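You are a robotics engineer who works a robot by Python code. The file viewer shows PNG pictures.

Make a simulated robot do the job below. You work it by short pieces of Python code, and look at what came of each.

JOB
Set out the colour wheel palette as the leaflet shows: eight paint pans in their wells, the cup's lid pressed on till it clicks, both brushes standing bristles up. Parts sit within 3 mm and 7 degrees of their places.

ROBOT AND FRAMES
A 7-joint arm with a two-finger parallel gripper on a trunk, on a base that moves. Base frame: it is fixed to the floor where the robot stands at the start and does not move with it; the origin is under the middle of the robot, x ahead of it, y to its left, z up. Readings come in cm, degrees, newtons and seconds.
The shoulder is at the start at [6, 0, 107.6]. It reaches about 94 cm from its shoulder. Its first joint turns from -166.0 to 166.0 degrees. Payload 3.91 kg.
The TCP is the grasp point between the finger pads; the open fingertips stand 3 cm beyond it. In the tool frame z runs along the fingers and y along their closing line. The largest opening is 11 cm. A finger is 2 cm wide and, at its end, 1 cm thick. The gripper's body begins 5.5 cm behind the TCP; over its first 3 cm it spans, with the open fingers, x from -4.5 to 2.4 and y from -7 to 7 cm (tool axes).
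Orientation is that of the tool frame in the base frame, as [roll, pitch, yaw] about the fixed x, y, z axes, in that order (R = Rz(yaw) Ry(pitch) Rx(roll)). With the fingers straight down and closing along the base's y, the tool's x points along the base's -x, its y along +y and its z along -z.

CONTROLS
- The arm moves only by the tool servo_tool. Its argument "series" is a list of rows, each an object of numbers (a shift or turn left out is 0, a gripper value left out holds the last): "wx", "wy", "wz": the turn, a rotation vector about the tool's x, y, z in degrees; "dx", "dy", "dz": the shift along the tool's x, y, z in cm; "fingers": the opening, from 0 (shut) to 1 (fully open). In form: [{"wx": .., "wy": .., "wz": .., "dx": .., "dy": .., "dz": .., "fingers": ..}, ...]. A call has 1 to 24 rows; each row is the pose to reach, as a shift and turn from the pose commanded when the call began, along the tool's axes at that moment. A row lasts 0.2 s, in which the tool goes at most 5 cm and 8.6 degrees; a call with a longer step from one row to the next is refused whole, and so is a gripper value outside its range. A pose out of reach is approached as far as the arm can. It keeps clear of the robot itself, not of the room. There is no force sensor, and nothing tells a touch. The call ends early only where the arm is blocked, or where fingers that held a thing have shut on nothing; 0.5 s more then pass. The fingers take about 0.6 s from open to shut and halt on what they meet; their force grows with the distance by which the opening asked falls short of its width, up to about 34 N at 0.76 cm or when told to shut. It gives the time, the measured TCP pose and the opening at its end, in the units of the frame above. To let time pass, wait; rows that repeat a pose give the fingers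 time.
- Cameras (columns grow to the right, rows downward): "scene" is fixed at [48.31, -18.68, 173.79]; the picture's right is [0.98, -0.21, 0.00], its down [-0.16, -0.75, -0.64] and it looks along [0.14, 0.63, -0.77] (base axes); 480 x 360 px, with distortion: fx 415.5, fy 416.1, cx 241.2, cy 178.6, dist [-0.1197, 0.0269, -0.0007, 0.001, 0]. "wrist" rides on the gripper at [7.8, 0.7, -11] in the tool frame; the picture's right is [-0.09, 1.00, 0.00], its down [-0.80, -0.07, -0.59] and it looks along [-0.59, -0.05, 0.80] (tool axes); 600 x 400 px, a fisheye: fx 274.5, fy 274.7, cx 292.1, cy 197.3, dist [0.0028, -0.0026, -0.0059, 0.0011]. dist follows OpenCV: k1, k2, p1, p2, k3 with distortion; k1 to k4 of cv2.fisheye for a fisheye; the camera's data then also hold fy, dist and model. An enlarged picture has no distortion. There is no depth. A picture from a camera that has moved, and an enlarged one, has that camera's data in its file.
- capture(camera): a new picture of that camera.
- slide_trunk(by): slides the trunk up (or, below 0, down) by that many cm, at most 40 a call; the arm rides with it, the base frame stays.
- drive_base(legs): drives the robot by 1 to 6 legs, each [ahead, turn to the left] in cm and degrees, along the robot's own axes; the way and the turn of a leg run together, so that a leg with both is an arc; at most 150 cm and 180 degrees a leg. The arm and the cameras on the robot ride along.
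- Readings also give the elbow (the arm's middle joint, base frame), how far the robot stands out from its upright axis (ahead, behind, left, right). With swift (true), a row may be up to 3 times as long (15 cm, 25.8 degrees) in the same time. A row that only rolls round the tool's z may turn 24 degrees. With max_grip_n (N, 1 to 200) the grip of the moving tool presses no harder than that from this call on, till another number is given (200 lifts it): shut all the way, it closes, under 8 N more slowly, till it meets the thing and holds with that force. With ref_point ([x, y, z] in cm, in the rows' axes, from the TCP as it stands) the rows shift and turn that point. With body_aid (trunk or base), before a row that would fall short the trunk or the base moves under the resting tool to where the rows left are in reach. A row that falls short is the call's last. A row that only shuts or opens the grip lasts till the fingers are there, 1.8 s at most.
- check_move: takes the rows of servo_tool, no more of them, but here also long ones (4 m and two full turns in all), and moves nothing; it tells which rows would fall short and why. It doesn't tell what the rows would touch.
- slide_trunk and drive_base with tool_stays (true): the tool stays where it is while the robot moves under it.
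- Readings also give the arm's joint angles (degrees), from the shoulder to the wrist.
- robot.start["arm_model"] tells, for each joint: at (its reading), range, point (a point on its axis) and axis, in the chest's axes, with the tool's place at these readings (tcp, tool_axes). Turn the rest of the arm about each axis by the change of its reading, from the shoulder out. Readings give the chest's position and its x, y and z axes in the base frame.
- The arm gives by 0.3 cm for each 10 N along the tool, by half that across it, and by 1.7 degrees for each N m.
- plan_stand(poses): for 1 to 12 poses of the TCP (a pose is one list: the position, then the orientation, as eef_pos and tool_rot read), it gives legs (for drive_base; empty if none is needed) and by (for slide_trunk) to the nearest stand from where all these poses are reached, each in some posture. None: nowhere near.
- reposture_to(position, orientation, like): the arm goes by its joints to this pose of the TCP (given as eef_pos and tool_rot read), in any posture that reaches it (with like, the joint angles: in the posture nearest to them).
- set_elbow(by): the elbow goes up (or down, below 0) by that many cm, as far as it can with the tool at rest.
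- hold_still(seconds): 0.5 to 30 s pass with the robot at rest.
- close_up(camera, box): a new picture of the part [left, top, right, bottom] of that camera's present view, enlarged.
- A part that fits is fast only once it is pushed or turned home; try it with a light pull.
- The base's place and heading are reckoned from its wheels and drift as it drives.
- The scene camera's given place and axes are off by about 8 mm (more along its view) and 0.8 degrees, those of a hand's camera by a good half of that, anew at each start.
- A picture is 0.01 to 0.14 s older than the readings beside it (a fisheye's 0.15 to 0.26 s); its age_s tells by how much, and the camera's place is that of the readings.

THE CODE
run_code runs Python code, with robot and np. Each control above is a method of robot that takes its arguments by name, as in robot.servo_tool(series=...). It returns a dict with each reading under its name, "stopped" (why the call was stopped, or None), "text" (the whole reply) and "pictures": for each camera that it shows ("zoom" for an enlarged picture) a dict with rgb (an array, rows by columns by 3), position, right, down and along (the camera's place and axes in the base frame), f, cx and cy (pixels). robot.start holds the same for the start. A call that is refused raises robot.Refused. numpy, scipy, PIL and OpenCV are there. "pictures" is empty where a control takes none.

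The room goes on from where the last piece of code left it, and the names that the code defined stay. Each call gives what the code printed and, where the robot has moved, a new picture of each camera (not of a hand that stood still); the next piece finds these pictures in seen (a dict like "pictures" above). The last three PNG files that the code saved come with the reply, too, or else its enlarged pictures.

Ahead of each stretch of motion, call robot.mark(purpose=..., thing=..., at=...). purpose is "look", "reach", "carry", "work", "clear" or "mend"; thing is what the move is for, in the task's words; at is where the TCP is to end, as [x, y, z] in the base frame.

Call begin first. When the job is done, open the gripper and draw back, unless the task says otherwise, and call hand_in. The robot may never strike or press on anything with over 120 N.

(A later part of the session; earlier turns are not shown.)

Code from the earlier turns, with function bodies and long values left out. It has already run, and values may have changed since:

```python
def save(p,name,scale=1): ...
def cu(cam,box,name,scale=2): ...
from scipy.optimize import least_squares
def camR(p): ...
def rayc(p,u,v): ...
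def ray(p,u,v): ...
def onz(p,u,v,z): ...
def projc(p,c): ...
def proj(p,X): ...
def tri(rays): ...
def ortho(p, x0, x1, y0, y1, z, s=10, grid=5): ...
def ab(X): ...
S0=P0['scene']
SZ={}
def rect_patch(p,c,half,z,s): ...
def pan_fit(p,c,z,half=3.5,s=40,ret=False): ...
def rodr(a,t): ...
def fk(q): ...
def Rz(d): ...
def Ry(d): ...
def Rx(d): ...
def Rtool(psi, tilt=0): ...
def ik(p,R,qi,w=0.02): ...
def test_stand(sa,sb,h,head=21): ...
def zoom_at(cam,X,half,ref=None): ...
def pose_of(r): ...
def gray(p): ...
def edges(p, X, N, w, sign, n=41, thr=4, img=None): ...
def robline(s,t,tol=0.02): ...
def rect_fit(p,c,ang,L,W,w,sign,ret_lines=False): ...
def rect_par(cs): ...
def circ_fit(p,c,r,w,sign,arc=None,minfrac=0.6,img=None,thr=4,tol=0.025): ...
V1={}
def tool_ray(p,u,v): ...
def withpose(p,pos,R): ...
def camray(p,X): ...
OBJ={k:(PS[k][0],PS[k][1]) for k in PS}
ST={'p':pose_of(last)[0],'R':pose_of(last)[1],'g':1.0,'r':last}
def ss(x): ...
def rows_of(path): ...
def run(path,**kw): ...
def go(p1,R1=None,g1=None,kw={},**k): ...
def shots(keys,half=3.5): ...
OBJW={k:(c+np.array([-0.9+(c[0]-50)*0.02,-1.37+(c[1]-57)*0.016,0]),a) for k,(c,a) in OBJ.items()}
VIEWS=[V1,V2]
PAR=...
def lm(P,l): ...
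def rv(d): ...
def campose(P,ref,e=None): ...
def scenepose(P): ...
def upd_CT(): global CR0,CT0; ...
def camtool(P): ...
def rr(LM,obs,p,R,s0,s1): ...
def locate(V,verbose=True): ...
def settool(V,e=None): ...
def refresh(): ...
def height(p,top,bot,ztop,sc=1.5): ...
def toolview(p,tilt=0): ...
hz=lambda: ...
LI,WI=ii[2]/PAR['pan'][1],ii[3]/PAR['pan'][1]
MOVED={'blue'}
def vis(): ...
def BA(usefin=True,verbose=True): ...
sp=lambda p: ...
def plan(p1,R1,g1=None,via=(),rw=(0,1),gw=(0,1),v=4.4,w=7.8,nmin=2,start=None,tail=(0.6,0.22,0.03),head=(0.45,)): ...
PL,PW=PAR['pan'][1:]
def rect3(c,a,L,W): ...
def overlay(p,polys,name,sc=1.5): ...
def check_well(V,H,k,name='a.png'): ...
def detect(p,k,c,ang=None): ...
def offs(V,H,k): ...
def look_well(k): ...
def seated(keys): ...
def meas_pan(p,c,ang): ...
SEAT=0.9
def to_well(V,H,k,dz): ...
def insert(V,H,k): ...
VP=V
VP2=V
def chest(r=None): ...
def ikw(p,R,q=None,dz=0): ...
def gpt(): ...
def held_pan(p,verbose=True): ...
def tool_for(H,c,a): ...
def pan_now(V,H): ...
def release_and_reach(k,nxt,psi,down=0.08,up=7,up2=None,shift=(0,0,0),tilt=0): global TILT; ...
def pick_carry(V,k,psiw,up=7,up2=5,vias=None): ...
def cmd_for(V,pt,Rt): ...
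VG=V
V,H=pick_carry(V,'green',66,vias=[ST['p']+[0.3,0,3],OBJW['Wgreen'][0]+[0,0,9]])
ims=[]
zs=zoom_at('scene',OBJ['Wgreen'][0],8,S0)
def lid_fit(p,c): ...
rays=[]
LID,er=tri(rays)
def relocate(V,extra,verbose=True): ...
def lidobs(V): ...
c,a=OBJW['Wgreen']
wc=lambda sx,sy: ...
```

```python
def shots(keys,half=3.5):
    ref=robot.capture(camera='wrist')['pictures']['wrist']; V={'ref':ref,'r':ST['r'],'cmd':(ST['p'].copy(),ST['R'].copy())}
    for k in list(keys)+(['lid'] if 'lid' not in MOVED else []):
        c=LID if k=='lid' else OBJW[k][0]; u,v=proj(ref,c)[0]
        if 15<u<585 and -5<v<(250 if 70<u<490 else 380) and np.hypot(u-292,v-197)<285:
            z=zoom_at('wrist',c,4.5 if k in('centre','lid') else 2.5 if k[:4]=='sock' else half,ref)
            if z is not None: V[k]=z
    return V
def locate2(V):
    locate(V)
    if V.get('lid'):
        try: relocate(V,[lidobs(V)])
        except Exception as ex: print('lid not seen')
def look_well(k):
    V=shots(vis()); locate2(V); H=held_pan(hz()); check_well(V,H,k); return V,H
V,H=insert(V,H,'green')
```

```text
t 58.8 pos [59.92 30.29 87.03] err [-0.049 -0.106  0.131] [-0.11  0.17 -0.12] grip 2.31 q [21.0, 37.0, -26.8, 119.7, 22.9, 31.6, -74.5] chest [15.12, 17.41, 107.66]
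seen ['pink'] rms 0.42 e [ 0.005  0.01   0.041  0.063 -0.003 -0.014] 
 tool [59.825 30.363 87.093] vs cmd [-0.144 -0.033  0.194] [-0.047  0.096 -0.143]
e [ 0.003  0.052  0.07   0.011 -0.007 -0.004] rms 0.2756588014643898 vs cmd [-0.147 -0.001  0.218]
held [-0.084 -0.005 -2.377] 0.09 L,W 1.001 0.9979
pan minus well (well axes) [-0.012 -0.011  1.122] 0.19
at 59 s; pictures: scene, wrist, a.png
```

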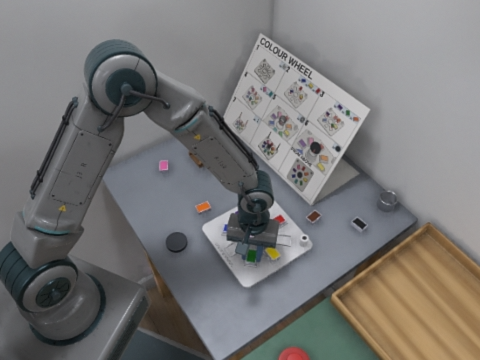

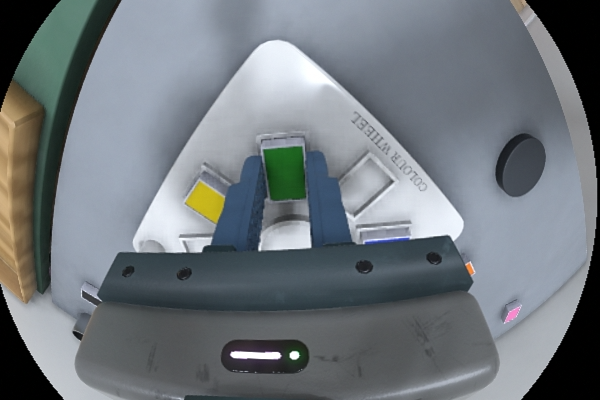

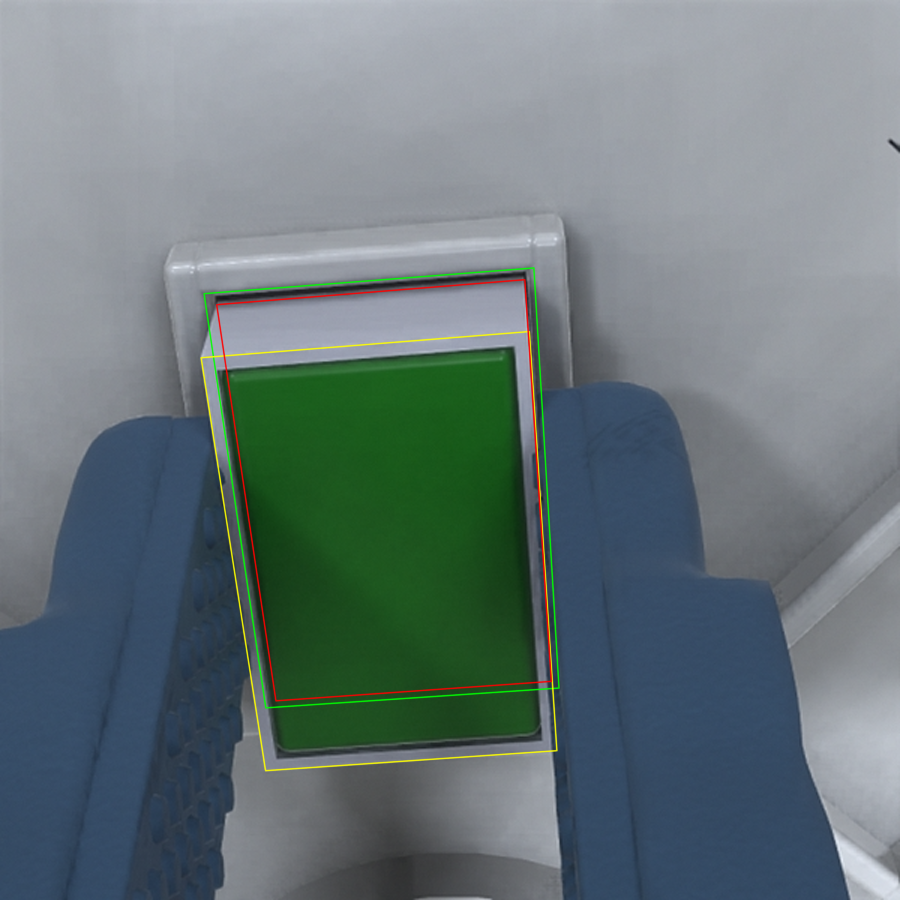

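```python
V=release_and_reach('green','orange',14,down=0.05,up=6,up2=6)
assert any(l[0]=='orange' for l in V['obs']) and np.linalg.norm((V['tool'][0]-V['cmd'][0])[:2])<0.4
seated(['green'])
save(zoom_at('scene',OBJ['centre'][0],12,S0),'b.png',2)
V,H=pick_carry(V,'orange',-23,up=6,up2=6)
```

```text
t 59.5 pos [59.88 30.38 86.81] err [-0.089 -0.016 -0.039] [-0.11  0.17 -0.12] grip 3.24 q [21.2, 37.2, -26.7, 119.6, 23.0, 31.4, -74.5] chest [15.12, 17.41, 107.66]
t 62.0 pos [50.72 48.03 87.79] err [ 0.099 -0.04   0.023] [-0.02  0.1   0.07] grip 3.53 q [-12.2, 36.3, -35.6, 123.6, 40.5, 32.2, -11.7] chest [15.12, 17.49, 107.59]
seen ['Wteal', 'orange', 'pink'] rms 0.58 e [-0.126 -0.085  0.165  0.074  0.024 -0.037] 
 tool [50.678 48.103 87.827] vs cmd [0.057 0.033 0.061] [0.088 0.037 0.042]
green seated off [0.033 0.202 0.   ] 0.25 3.375 2.179
t 63.9 pos [50.62 47.91 85.67] err [ 0.056 -0.127 -0.097] [0.06 0.13 0.11] grip 2.34 q [-10.7, 38.9, -33.8, 123.8, 44.4, 30.1, -15.1] chest [15.11, 17.5, 107.62]
held [ 0.082 -0.007 -2.486] 0.16 L,W 1.003 0.9923
t 66.2 pos [68.53 33.92 87.9 ] err [-0.075  0.126  0.097] [ 0.09 -0.04 -0.01] grip 2.34 q [11.3, 49.7, -44.3, 103.0, 46.5, 47.3, 0.2] chest [15.18, 17.55, 107.63]
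seen ['Wpink', 'brown', 'centre', 'sockL', 'sockR'] rms 0.89 e [-0.278 -0.161  0.07   0.011 -0.018 -0.053] 
 tool [68.405 33.917 87.902] vs cmd [-0.2    0.122  0.1  ] [ 0.106 -0.112  0.02 ]
held [ 0.075 -0.004 -2.473] -0.12 L,W 1.0019 0.9954
pan minus well (well axes) [-0.139  0.041  1.813] -0.27
at 66 s; pictures: scene, wrist, b.png, a.png
```

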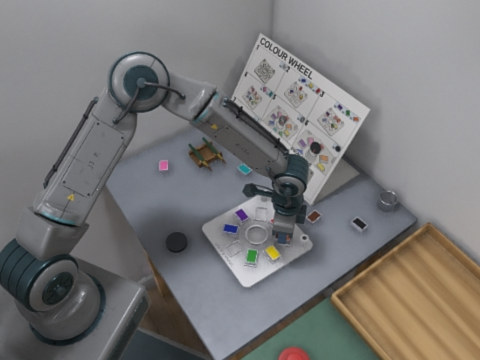

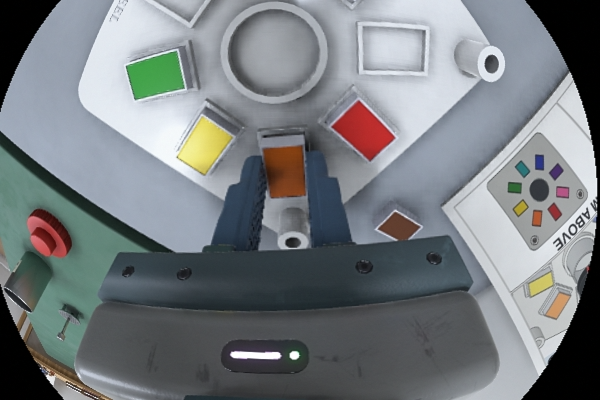

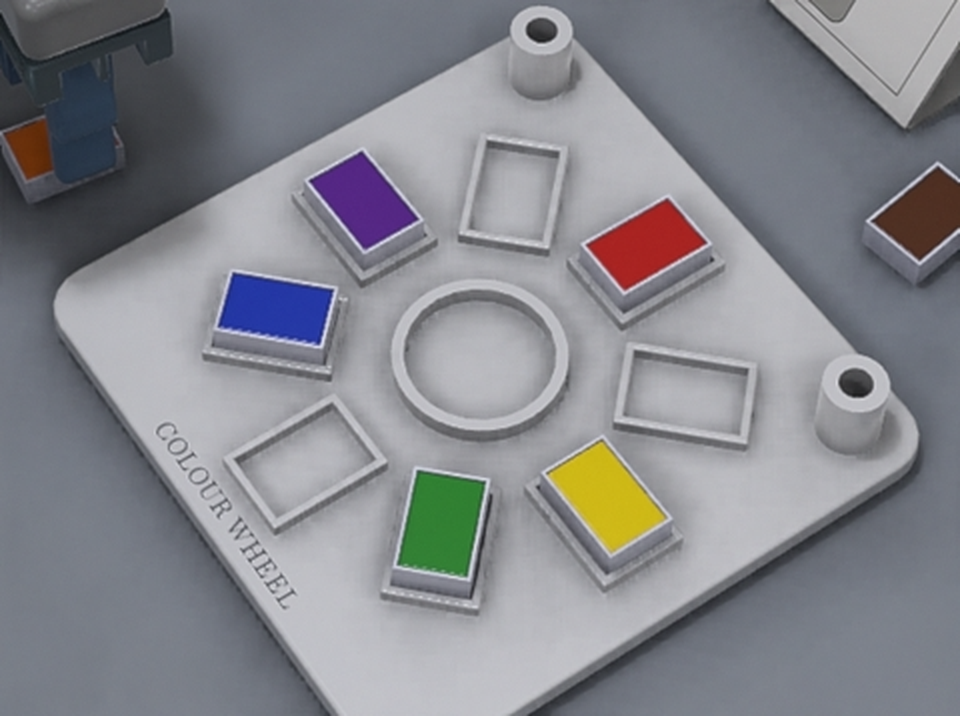

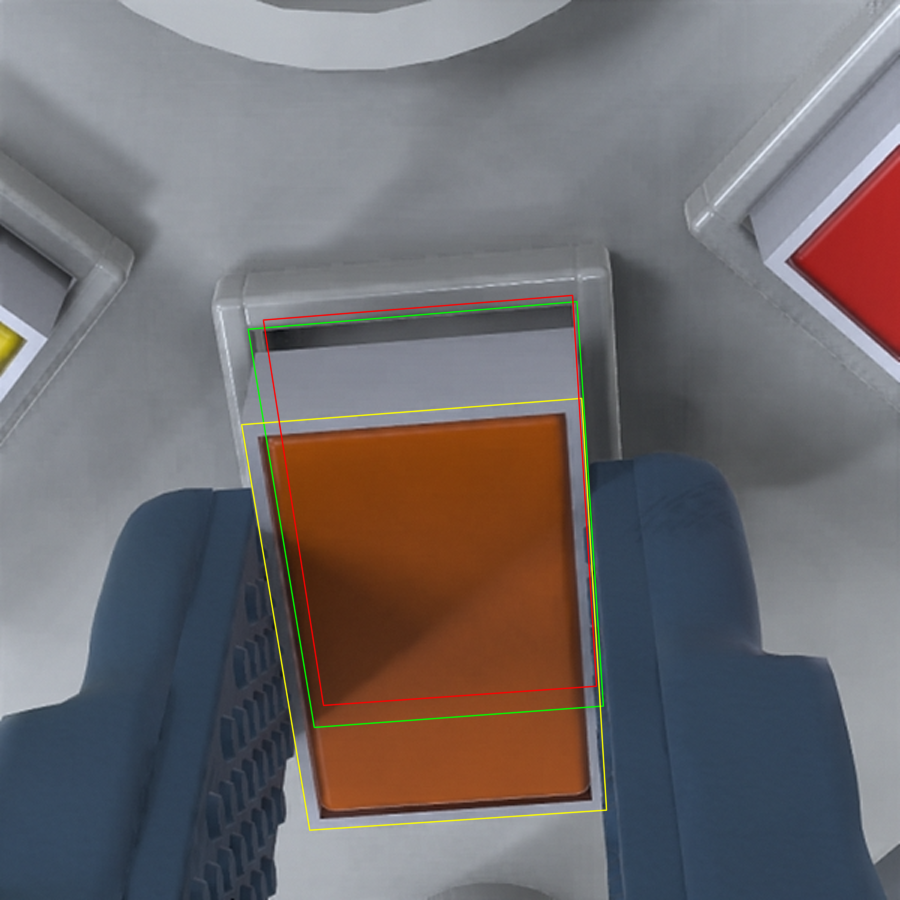

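```python
SEATV={}
def seat_view(V,k):
    c,a=OBJW['W'+k]; c=c+[0,0,SEAT]
    z=withpose(zoom_at('wrist',c,3.5,V['ref']),*V['pose'])
    cs=rect_fit(z,c,a,PL*LI,PL*WI,0.25,1)
    if cs is None: print(k,'not fitted'); return
    c2,a2,L,W=rect_par(cs); cs=rect_fit(z,c2,a2,L,W,0.08,1); c2,a2,L,W=rect_par(cs)
    print(k,'wrist off',Rz(-a)@(c2-c),'world',c2-c,round((a2-a+90)%180-90,2),round(L/PL/LI,4),round(W/PL/WI,4))
    SEATV.setdefault(k,[]).append((z['position'],cs)); return z
for k in ['green','yellow','red']: z=seat_view(V,k)
VIEWS.append(V)
def insert1(V,H,k,f=0.85):
    p1,R1=to_well(V,H,k,0.0); p1[:2]=ST['p'][:2]+f*(p1-ST['p'])[:2]
    go(p1,R1,via=[np.r_[p1[:2],ST['p'][2]]]*2,head=(0.4,0.8,1),tail=(0.6,0.05))
    return look_well(k)
V,H=insert1(V,H,'orange')
```

```text
green wrist off [-0.028 -0.02   0.   ] world [-0.007  0.033  0.   ] 0.16 1.0024 1.0054
yellow wrist off [0.061 0.043 0.   ] world [ 0.062 -0.041  0.   ] 0.2 1.0019 1.0018
red wrist off [-0.012  0.035  0.   ] world [-0.025  0.028  0.   ] -0.41 1.0029 1.0068
t 67.4 pos [68.61 33.81 87.05] err [-0.094  0.091  0.06 ] [ 0.2  -0.15 -0.28] grip 2.34 q [12.0, 50.4, -43.5, 102.9, 47.1, 46.6, -0.5] chest [15.16, 17.56, 107.64]
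seen ['Wpink', 'centre', 'sockL'] rms 1.33 e [-0.275 -0.104  0.192  0.009  0.102 -0.   ] 
 tool [68.542 33.811 87.041] vs cmd [-0.161  0.092  0.051] [ 0.323 -0.174 -0.193]
held [ 0.075 -0.004 -2.473] -0.13 L,W 1.0019 0.9954
pan minus well (well axes) [0.025 0.002 0.951] -0.22
at 67 s; pictures: scene, wrist, a.png
```

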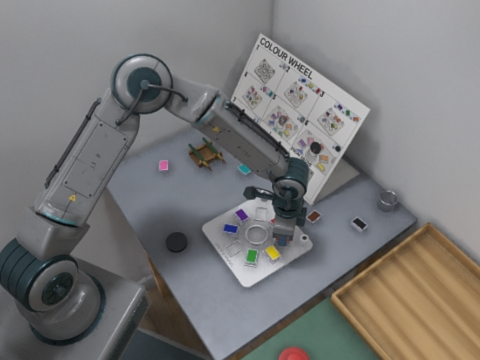

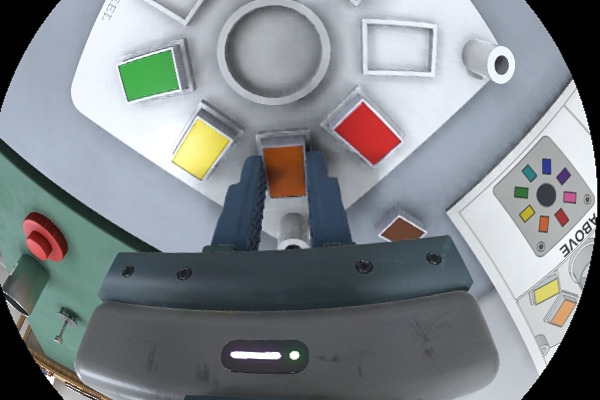

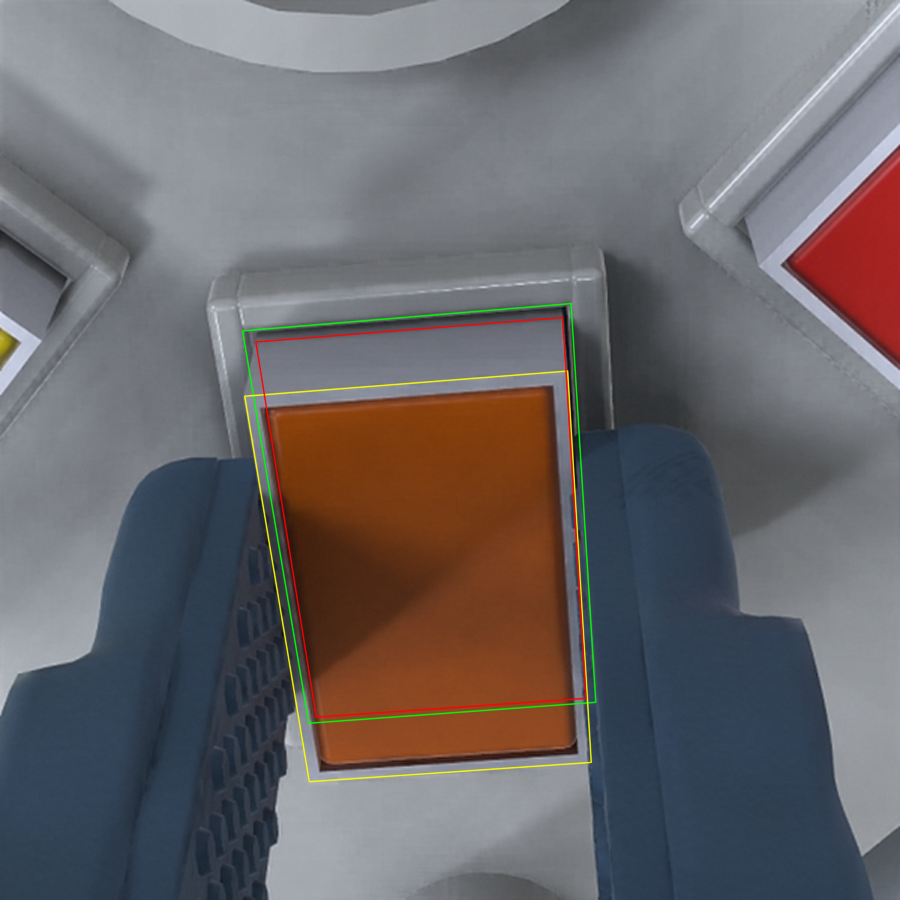

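```python
V=release_and_reach('orange','pink',83,down=0,up=7,up2=7)
assert any(l[0]=='pink' for l in V['obs']) and np.linalg.norm((V['tool'][0]-V['cmd'][0])[:2])<0.4
seated(['orange']); VK=V; VK['brush']=zoom_at('wrist',[54.5,66.5,84],8,V['ref'])
save(zoom_at('scene',OBJ['centre'][0],12,S0),'b.png',2)
V,H=pick_carry(V,'pink',66,up=7,up2=7)
```

```text
t 67.9 pos [68.62 33.81 87.04] err [-0.084  0.091  0.05 ] [-0.34 -0.14 -0.08] grip 3.26 q [11.7, 50.6, -43.8, 102.7, 46.8, 46.7, 0.1] chest [15.17, 17.54, 107.63]
t 72.0 pos [41.6  65.24 87.72] err [-0.083  0.118 -0.047] [-0.1   0.01  0.1 ] grip 3.53 q [-22.6, 39.8, -21.8, 108.9, 23.9, 35.9, -41.5] chest [15.16, 17.55, 107.67]
seen ['pink', 'teal'] rms 0.49 e [-0.066 -0.085  0.11  -0.016 -0.057  0.115] 
 tool [41.619 65.157 87.828] vs cmd [-0.064  0.035  0.061] [-0.139  0.002  0.168]
orange seated off [0.076 0.116 0.   ] -0.08 3.376 2.163
t 74.3 pos [41.7  65.1  85.78] err [-0.048  0.012  0.013] [-0.04 -0.01  0.07] grip 2.3 q [-21.3, 41.8, -20.4, 109.0, 25.0, 33.5, -42.3] chest [15.16, 17.57, 107.67]
held [ 0.145 -0.008 -2.462] -0.38 L,W 1.002 0.9983
t 77.2 pos [65.26 42.36 87.94] err [ 0.139 -0.054  0.161] [ 0.09 -0.04  0.15] grip 2.3 q [13.8, 42.6, -25.4, 104.2, 27.4, 39.4, -66.3] chest [15.17, 17.54, 107.66]
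seen ['black', 'brown', 'centre', 'sockL', 'sockR'] rms 0.47 e [-0.003 -0.021 -0.104 -0.026  0.048 -0.064] 
 tool [65.138 42.47  87.819] vs cmd [0.017 0.056 0.04 ] [ 0.126 -0.026  0.201]
held [ 0.142 -0.007 -2.458] -0.4 L,W 1.0007 0.9983
pan minus well (well axes) [ 0.06  -0.09   1.744] 0.18
at 77 s; pictures: scene, wrist, b.png, a.png
```

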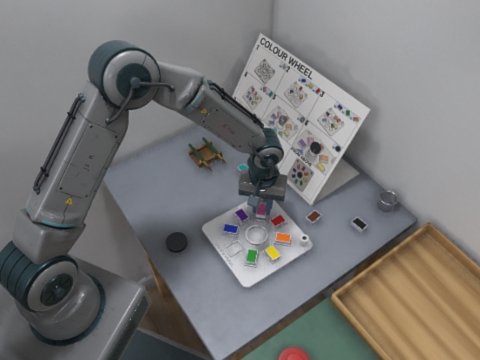

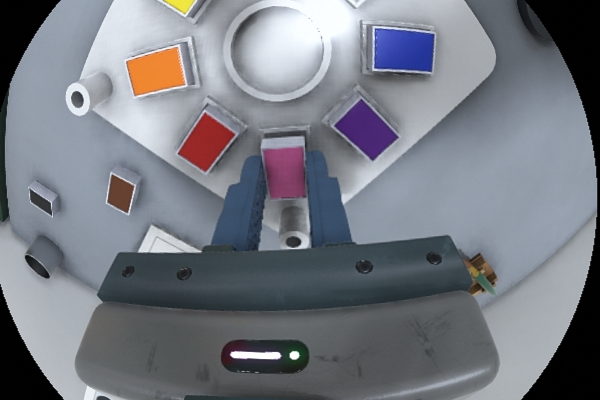

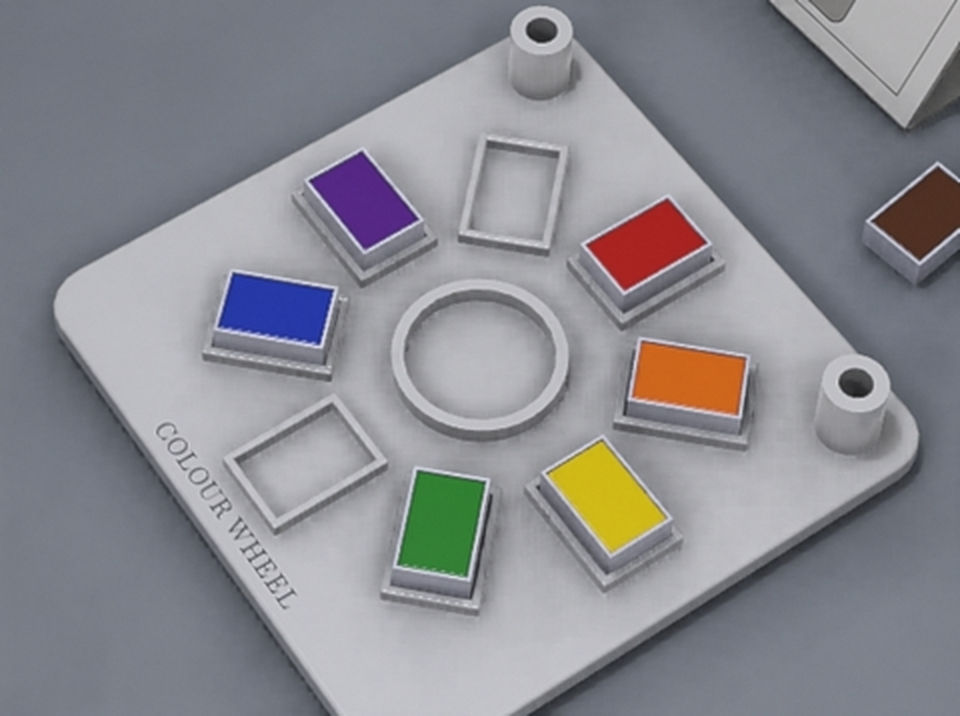

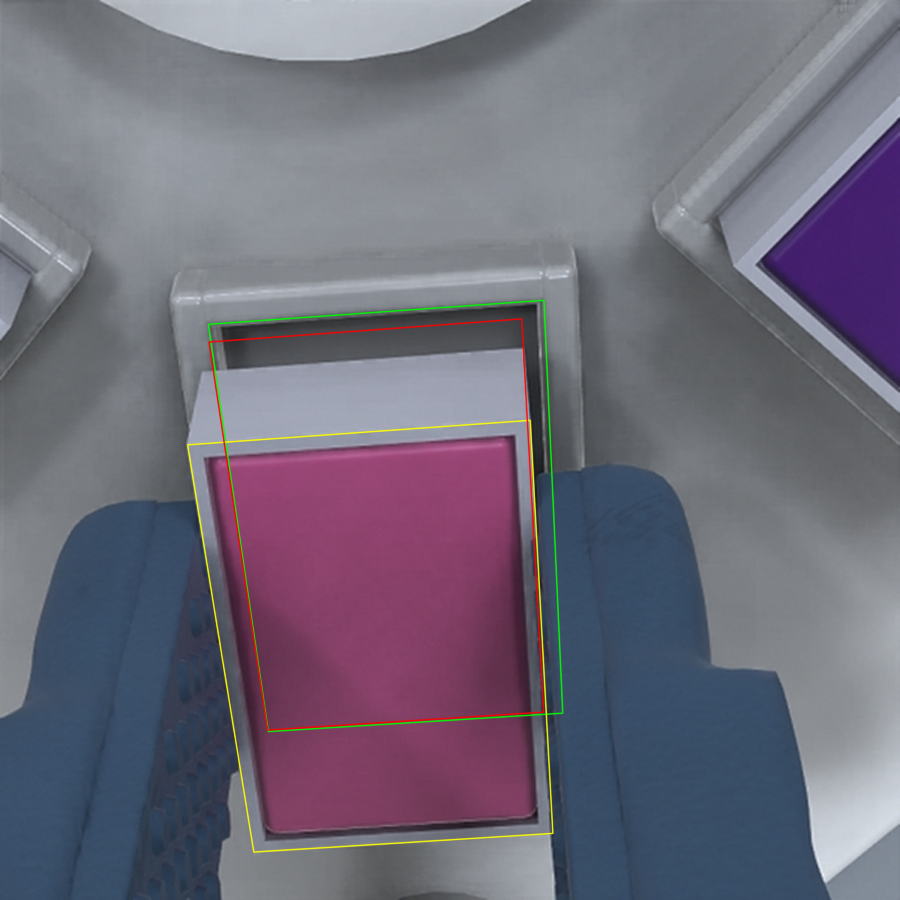

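```python
VC=V; VC['cup']=zoom_at('wrist',[98.5,38,84],5,V['ref']); VIEWS.append(V)
for k in ['orange','blue','purple']: z=seat_view(V,k)
V,H=insert1(V,H,'pink',0.95)
```

```text
orange wrist off [ 0.065 -0.034  0.   ] world [ 0.046 -0.057  0.   ] 0.03 1.0022 1.0048
blue wrist off [-0.017  0.018  0.   ] world [ 0.009 -0.024  0.   ] -0.33 1.0021 1.0058
purple wrist off [-0.027  0.029  0.   ] world [-0.017 -0.036  0.   ] 0.32 1.002 1.0061
t 78.4 pos [65.01 42.57 87.03] err [-0.011  0.169  0.055] [ 0.27 -0.2   0.03] grip 2.3 q [14.0, 43.2, -24.9, 104.7, 28.0, 38.0, -66.3] chest [15.19, 17.57, 107.66]
seen ['black', 'brown', 'centre', 'sockR'] rms 0.83 e [-0.052  0.007  0.251 -0.043  0.034  0.042] 
 tool [64.966 42.442 87.188] vs cmd [-0.055  0.041  0.213] [ 0.241 -0.303 -0.027]
held [ 0.143 -0.009 -2.459] -0.39 L,W 1.0007 0.9982
pan minus well (well axes) [-0.029  0.044  1.112] -0.21
at 78 s; pictures: scene, wrist, a.png
```

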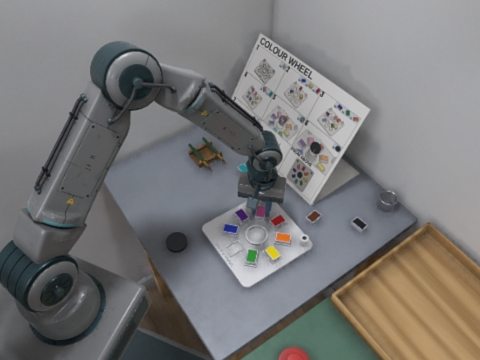

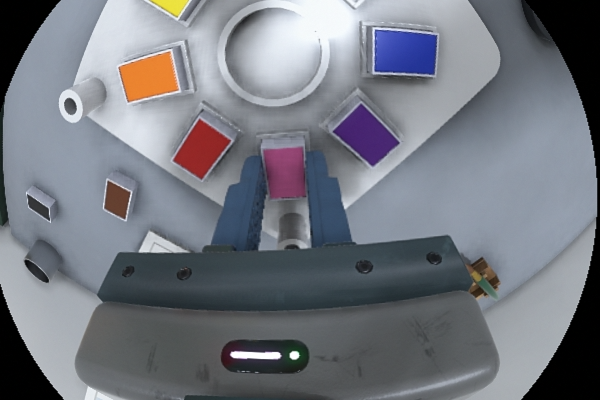

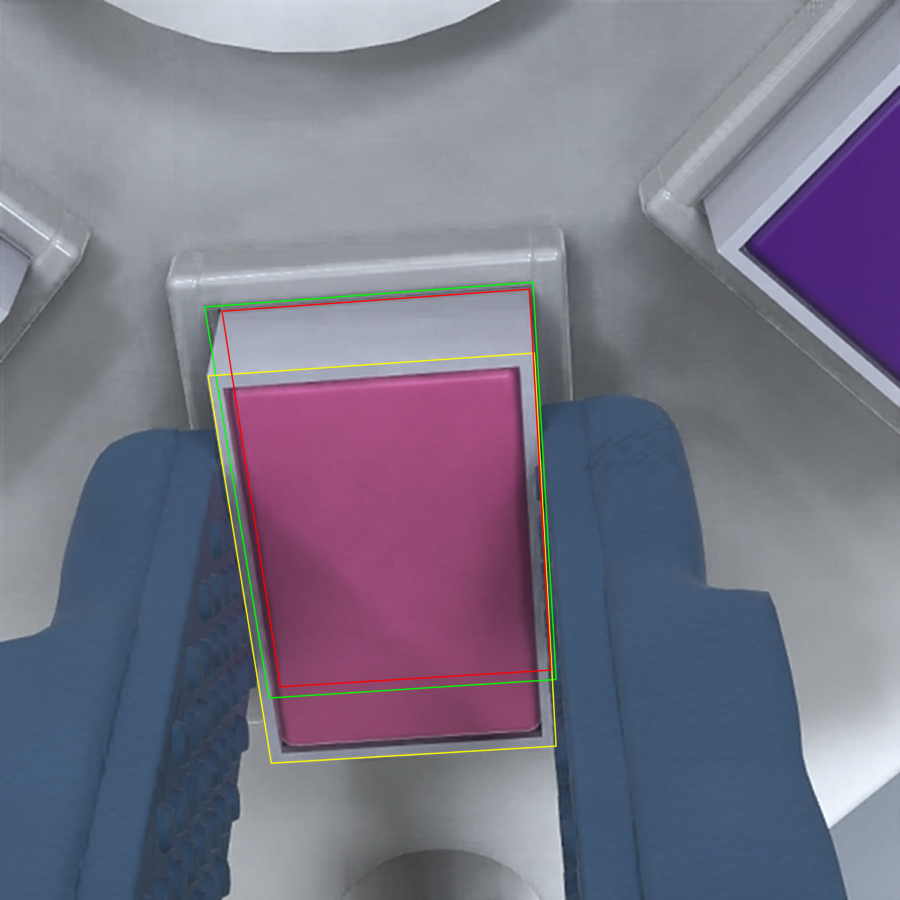

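```python
V=release_and_reach('pink','teal',121,down=0.05,up=8,up2=7)
assert any(l[0]=='teal' for l in V['obs']) and np.linalg.norm((V['tool'][0]-V['cmd'][0])[:2])<0.4
seated(['pink']); VT=V; VT['brush']=zoom_at('wrist',[54.5,66.5,84],8,V['ref'])
save(zoom_at('scene',OBJ['centre'][0],12,S0),'b.png',2)
V,H=pick_carry(V,'teal',21,up=7,up2=7)
```

```text
t 79.0 pos [65.08 42.46 86.98] err [0.059 0.059 0.055] [0.17 0.07 0.03] grip 3.19 q [14.0, 43.4, -24.9, 104.5, 27.9, 38.3, -66.2] chest [15.16, 17.54, 107.66]
t 81.7 pos [64.22 58.66 87.64] err [ 0.018 -0.066 -0.127] [-0.05  0.09  0.04] grip 3.54 q [8.5, 49.0, -13.7, 86.5, 14.1, 46.3, -93.1] chest [15.17, 17.56, 107.63]
seen ['teal'] rms 0.70 e [-0.227 -0.    -0.02  -0.014  0.065  0.014] 
 tool [64.057 58.612 87.769] vs cmd [-0.145 -0.114  0.002] [-0.047  0.14  -0.092]
pink seated off [-0.006  0.163  0.   ] -0.24 3.364 2.191
t 83.7 pos [64.34 58.78 85.65] err [-0.007 -0.06  -0.117] [-0.1   0.23 -0.16] grip 2.32 q [9.0, 51.1, -13.0, 86.0, 14.3, 44.7, -93.2] chest [15.17, 17.55, 107.63]
held [ 0.043 -0.003 -2.423] -0.04 L,W 1.0028 0.9933
t 87.4 pos [56.21 33.81 87.85] err [-0.071 -0.11   0.11 ] [0.15 0.17 0.09] grip 2.32 q [9.9, 34.5, -34.5, 126.9, 40.4, 30.0, -41.9] chest [15.16, 17.56, 107.66]
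seen [] rms 0.00 e [0. 0. 0. 0. 0. 0.] 
 tool [56.201 34.028 87.682] vs cmd [-0.08   0.107 -0.058] [0.186 0.016 0.015]
held [ 0.039 -0.001 -2.416] 0.51 L,W 1.0026 0.9937
pan minus well (well axes) [-0.033 -0.069  1.649] 0.57
at 87 s; pictures: scene, wrist, b.png, a.png
```

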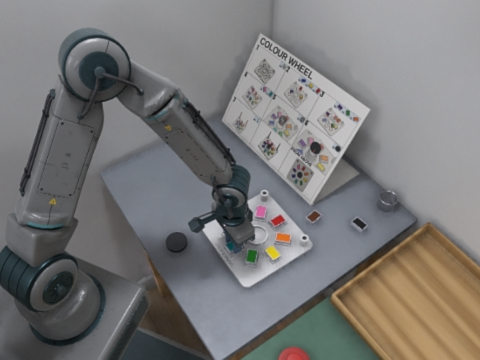

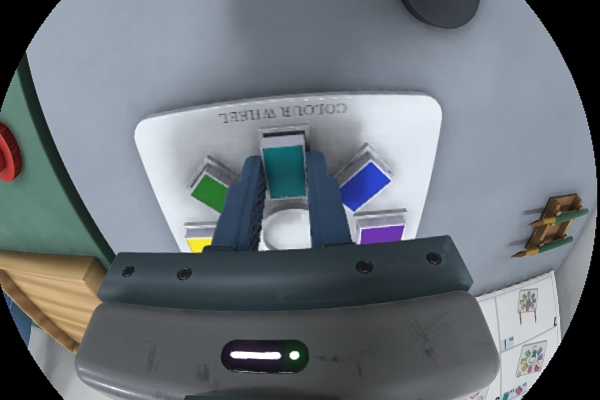

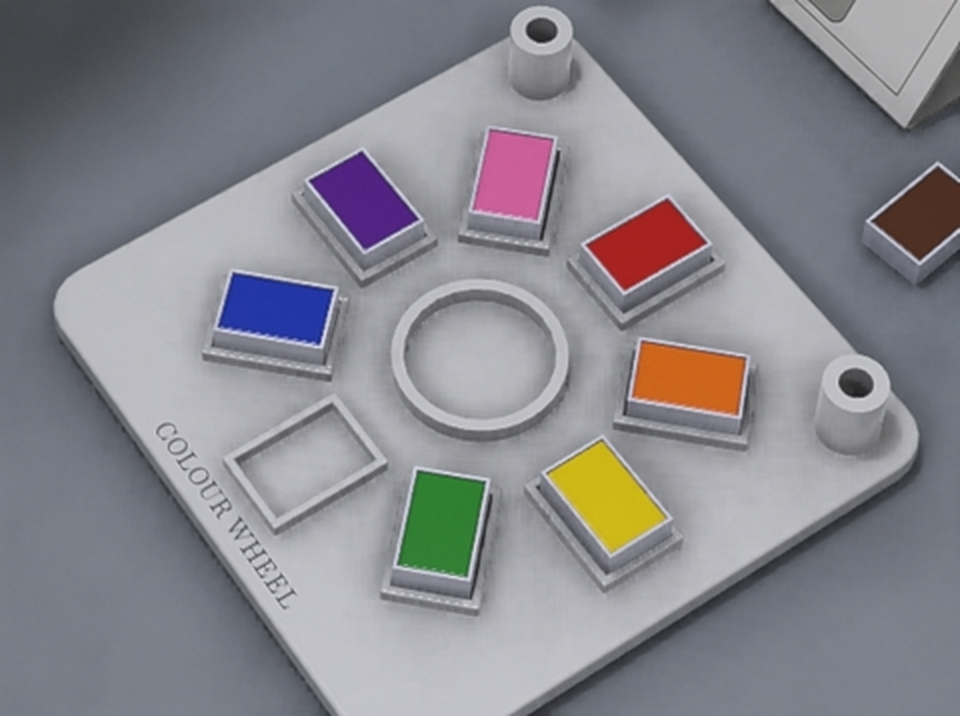

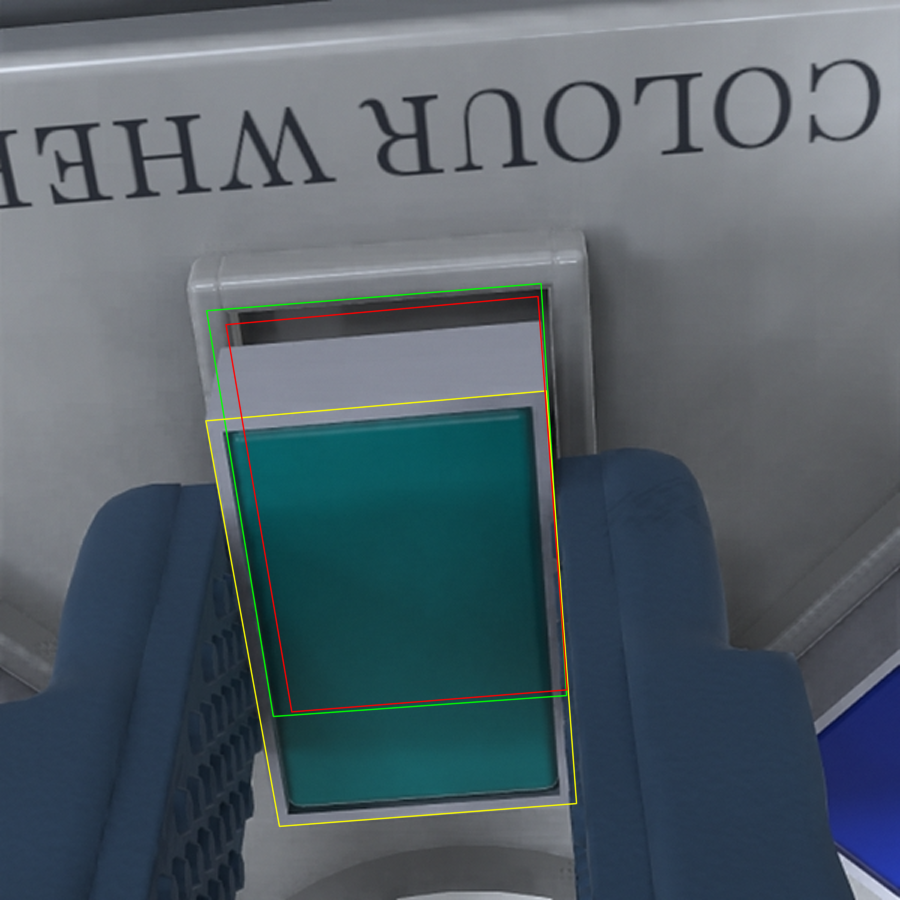

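```python
c,a=OBJW['Wteal']; wc=lambda sx,sy:c+Rz(a+180)@[sx*1.857,sy*1.25,0]
ex=[(wc(-1,-1),rayc(V['Wteal'],223/1.5-.17,312/1.5-.17)),(wc(-1,1),rayc(V['Wteal'],550/1.5-.17,287/1.5-.17))]
relocate(V,ex)
csb=SEATV['blue'][0][1]
z=seat_view(V,'blue')
if z is not None:
    cs=SEATV['blue'].pop()[1]; ex+=[(csb[i],camray(z,cs[i])[0]) for i in range(4)]; relocate(V,ex)
H=(H[0]*[1,0,1]+[0,-0.005,0],-0.1)
check_well(V,H,'teal'); VT2=V; VT2['brush']=zoom_at('wrist',[54.5,66.5,84],8,V['ref'])
```

```text
e [ 0.035 -0.092 -0.018 -0.019 -0.007  0.039] rms 0.30010020975956936 vs cmd [-0.045  0.018 -0.075]
Traceback (most recent call last):
  File "code48", line 6, in <module>
    z=seat_view(V,'blue')
  File "code44", line 8, in seat_view
    c2,a2,L,W=rect_par(cs); cs=rect_fit(z,c2,a2,L,W,0.08,1); c2,a2,L,W=rect_par(cs)
                                                                       ~~~~~~~~^^^^
  File "code13", line 45, in rect_par
    d1=(cs[0]-cs[1]+cs[3]-cs[2])/2; d2=(cs[0]-cs[3]+cs[1]-cs[2])/2
        ~~^^^
TypeError: 'NoneType' object is not subscriptable
at 87 s; pictures: 442_zoom.png
```

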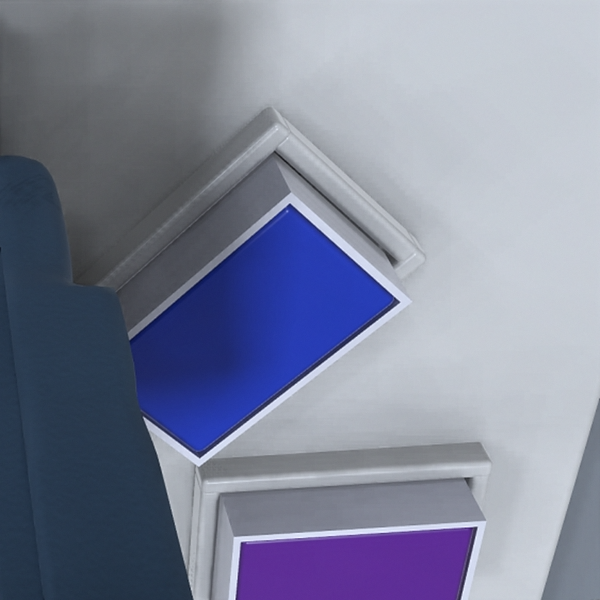

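```python
z=withpose(zoom_at('wrist',OBJW['Wblue'][0]+[0,0,SEAT],3.5,V['ref']),*V['pose'])
allc=np.vstack([SEATV['blue'][0][1],SEATV['purple'][0][1]]); uv=proj(z,allc)
for pt in [(290,203),(401,301),(200,458),(240,542),(477,526)]:
    i=np.argmin(np.linalg.norm(uv-pt,axis=1)); print(uv[i]-pt); ex.append((allc[i],rayc(z,*pt)))
relocate(V,ex)
H=(H[0]*[1,0,1]+[0,-0.005,0],-0.1)
check_well(V,H,'teal'); VT2=V; VT2['brush']=zoom_at('wrist',[54.5,66.5,84],8,V['ref'])
```

```text
[ 5.434 -1.256]
[6.968 1.203]
[3.525 2.698]
[5.666 3.095]
[9.275 3.46 ]
e [-0.035 -0.15   0.133  0.057 -0.032  0.246] rms 0.8232545092007301 vs cmd [-0.117  0.003  0.082]
pan minus well (well axes) [0.039 0.017 1.788] 0.2
at 87 s; pictures: a.png
```

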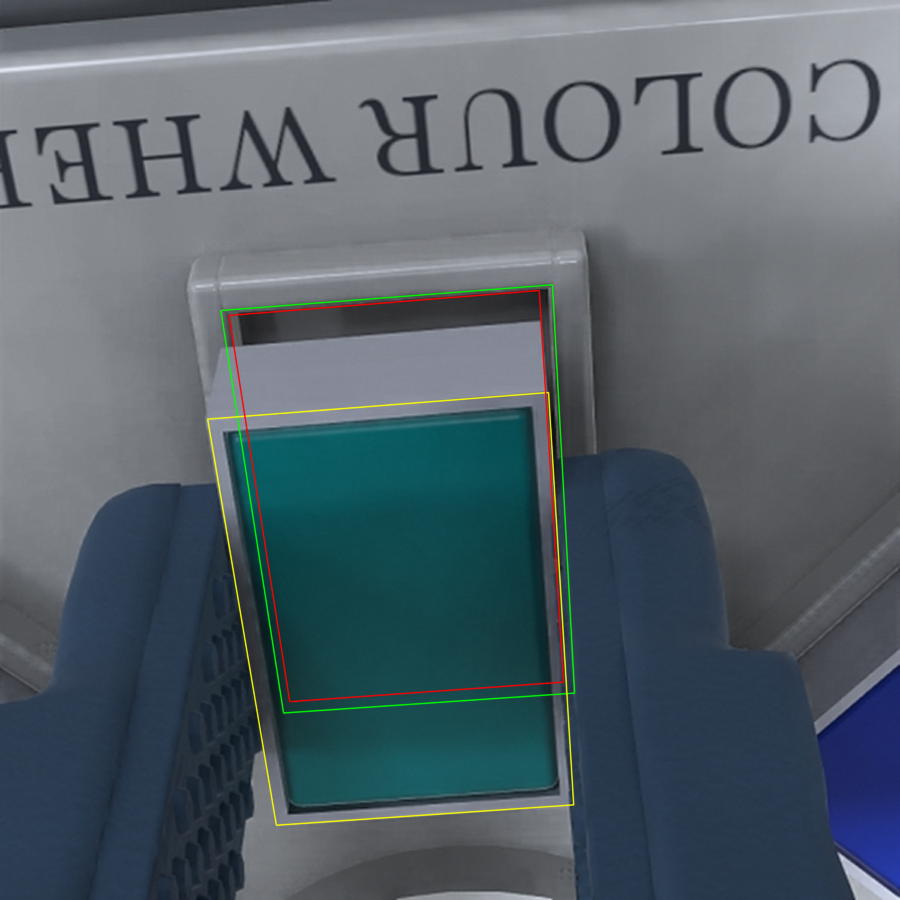

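```python
V,H=insert1(V,H,'teal',0.9)
ims=[]
for p in [sp(SZ['cup']),withpose(V1['cup'],*V1['pose']),withpose(VC['cup'],*VC['pose'])]:
    ims.append(np.clip(ortho(p,93,103,33,43,85.5,s=45,grid=2)[:450,:450].astype(float)*1.3,0,255).astype(np.uint8))
save(np.hstack(ims),'b.png')
```

```text
t 88.5 pos [56.26 33.96 87.05] err [-0.048  0.003  0.117] [-0.05  0.19 -0.31] grip 2.32 q [10.1, 35.7, -34.0, 126.5, 41.0, 29.4, -41.5] chest [15.16, 17.55, 107.66]
seen [] rms 0.00 e [0. 0. 0. 0. 0. 0.] 
 tool [56.22  34.038 87.051] vs cmd [-0.088  0.082  0.118] [-0.098  0.148 -0.226]
held [ 0.039 -0.001 -2.416] 0.48 L,W 1.0025 0.994
pan minus well (well axes) [-0.04  -0.052  1.019] 0.09
at 89 s; pictures: scene, wrist, a.png, b.png
```

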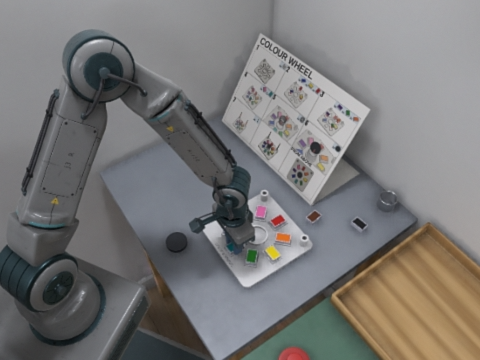

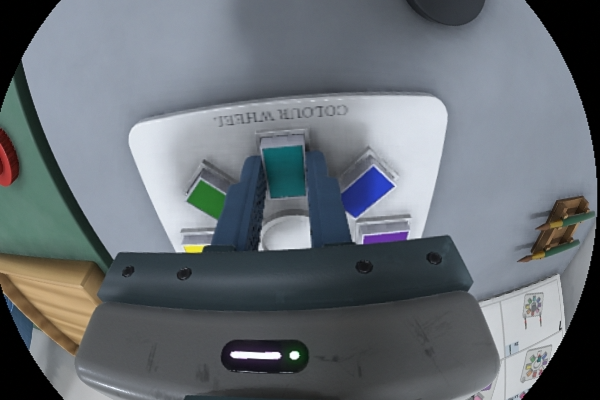

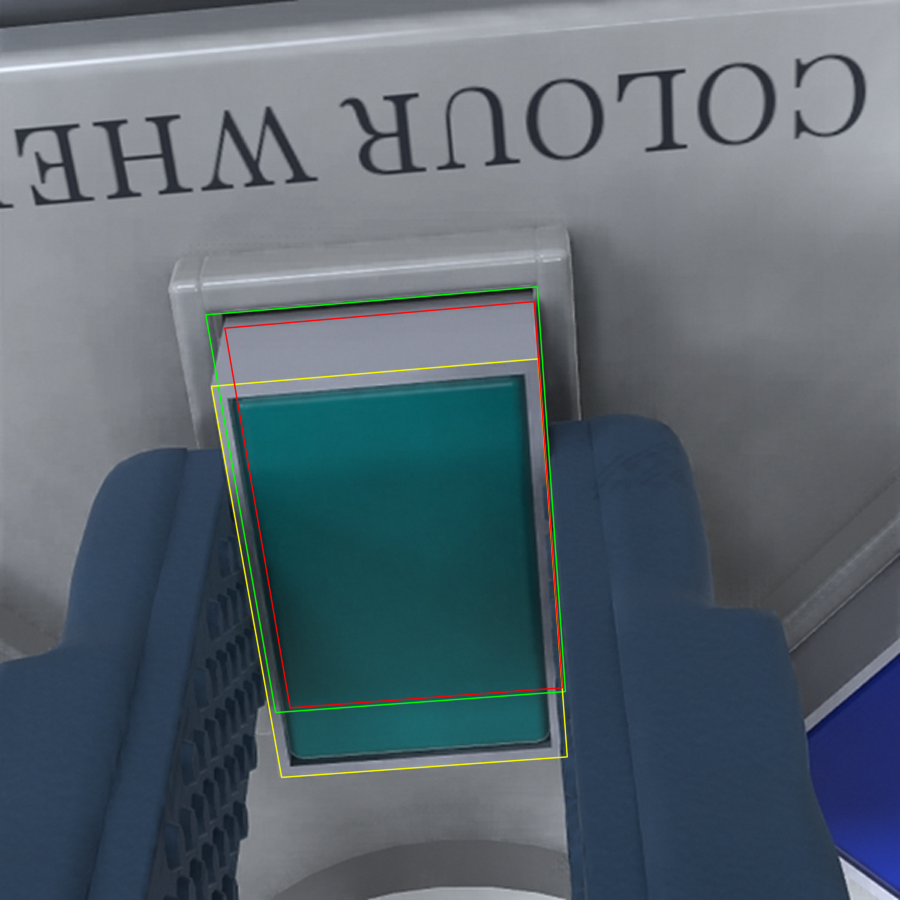

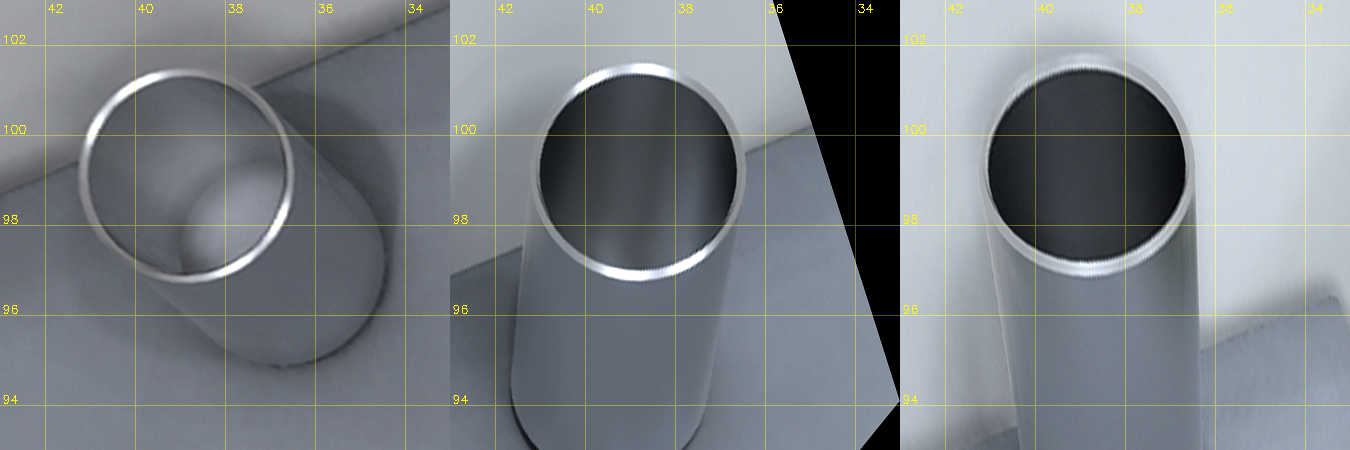

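```python
CUP=np.array([99.05,38.8,85.57]); CPSI=14; CT=35
cup_g=np.r_[CUP[:2],86.28]+Rz(CPSI)@[-1.17,0,0]
robot.mark(purpose='clear',thing='teal paint pan',at=(ST['p']+[0,0,3]).tolist())
p=ST['p']-[0,0,0.03]; run([(p,ST['R'],ST['g']),(p,ST['R'],3.2/11)])
tgt=cup_g+Rz(CPSI)@[-0.8,0,2.2]
path=plan(tgt,Rtool(CPSI,CT),6.6/11,via=[ST['p']+[0,0,8],tgt+Rz(CPSI)@[-4,0,8]],rw=(0.15,0.9),gw=(0.25,0.7),tail=(0.6,0.25,0.05,0.003))
ck=robot.check_move(series=rows_of(path+[(cup_g,Rtool(CPSI,CT),0.6)]))['text']; print(len(path),ck)
assert 'short' not in ck
robot.mark(purpose='reach',thing='cup',at=cup_g.tolist())
run(path); TILT=CT
V=shots(vis()); locate(V); V['cup']=zoom_at('wrist',CUP,4.5,V['ref'])
seated(['teal'])
save(zoom_at('scene',OBJ['centre'][0],12,S0),'b.png',2)
def circ3(c,r,n=72): a=np.linspace(0,2*np.pi,n,endpoint=False); return c+r*np.stack([np.cos(a),np.sin(a),0*a],1)
overlay(withpose(V['cup'],*V['pose']),[(circ3(CUP,2.37),(0,255,0)),(circ3(CUP-[0,0,3.55],2.37),(255,0,0))],'a.png');
```

```text
t 89.4 pos [56.25 33.9  86.92] err [-0.058 -0.057  0.017] [-0.05  0.19 -0.31] grip 3.45 q [10.3, 35.8, -33.8, 126.5, 41.1, 29.3, -41.6] chest [15.17, 17.55, 107.66]
14 every row is in reach
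t 92.6 pos [97.12 38.29 88.42] err [-0.019 -0.033 -0.06 ] [ 0.16  0.04 -0.19] grip 6.57 q [32.4, 69.4, -30.0, 53.8, 50.7, 31.2, -30.6] chest [15.18, 17.54, 107.68]
seen [] rms 0.00 e [0. 0. 0. 0. 0. 0.] 
 tool [97.132 38.336 88.363] vs cmd [-0.006  0.013 -0.117] [ 0.194  0.109 -0.31 ]
teal seated off [0.019 0.126 0.   ] -0.28 3.374 2.171
at 93 s; pictures: scene, wrist, b.png, a.png
```

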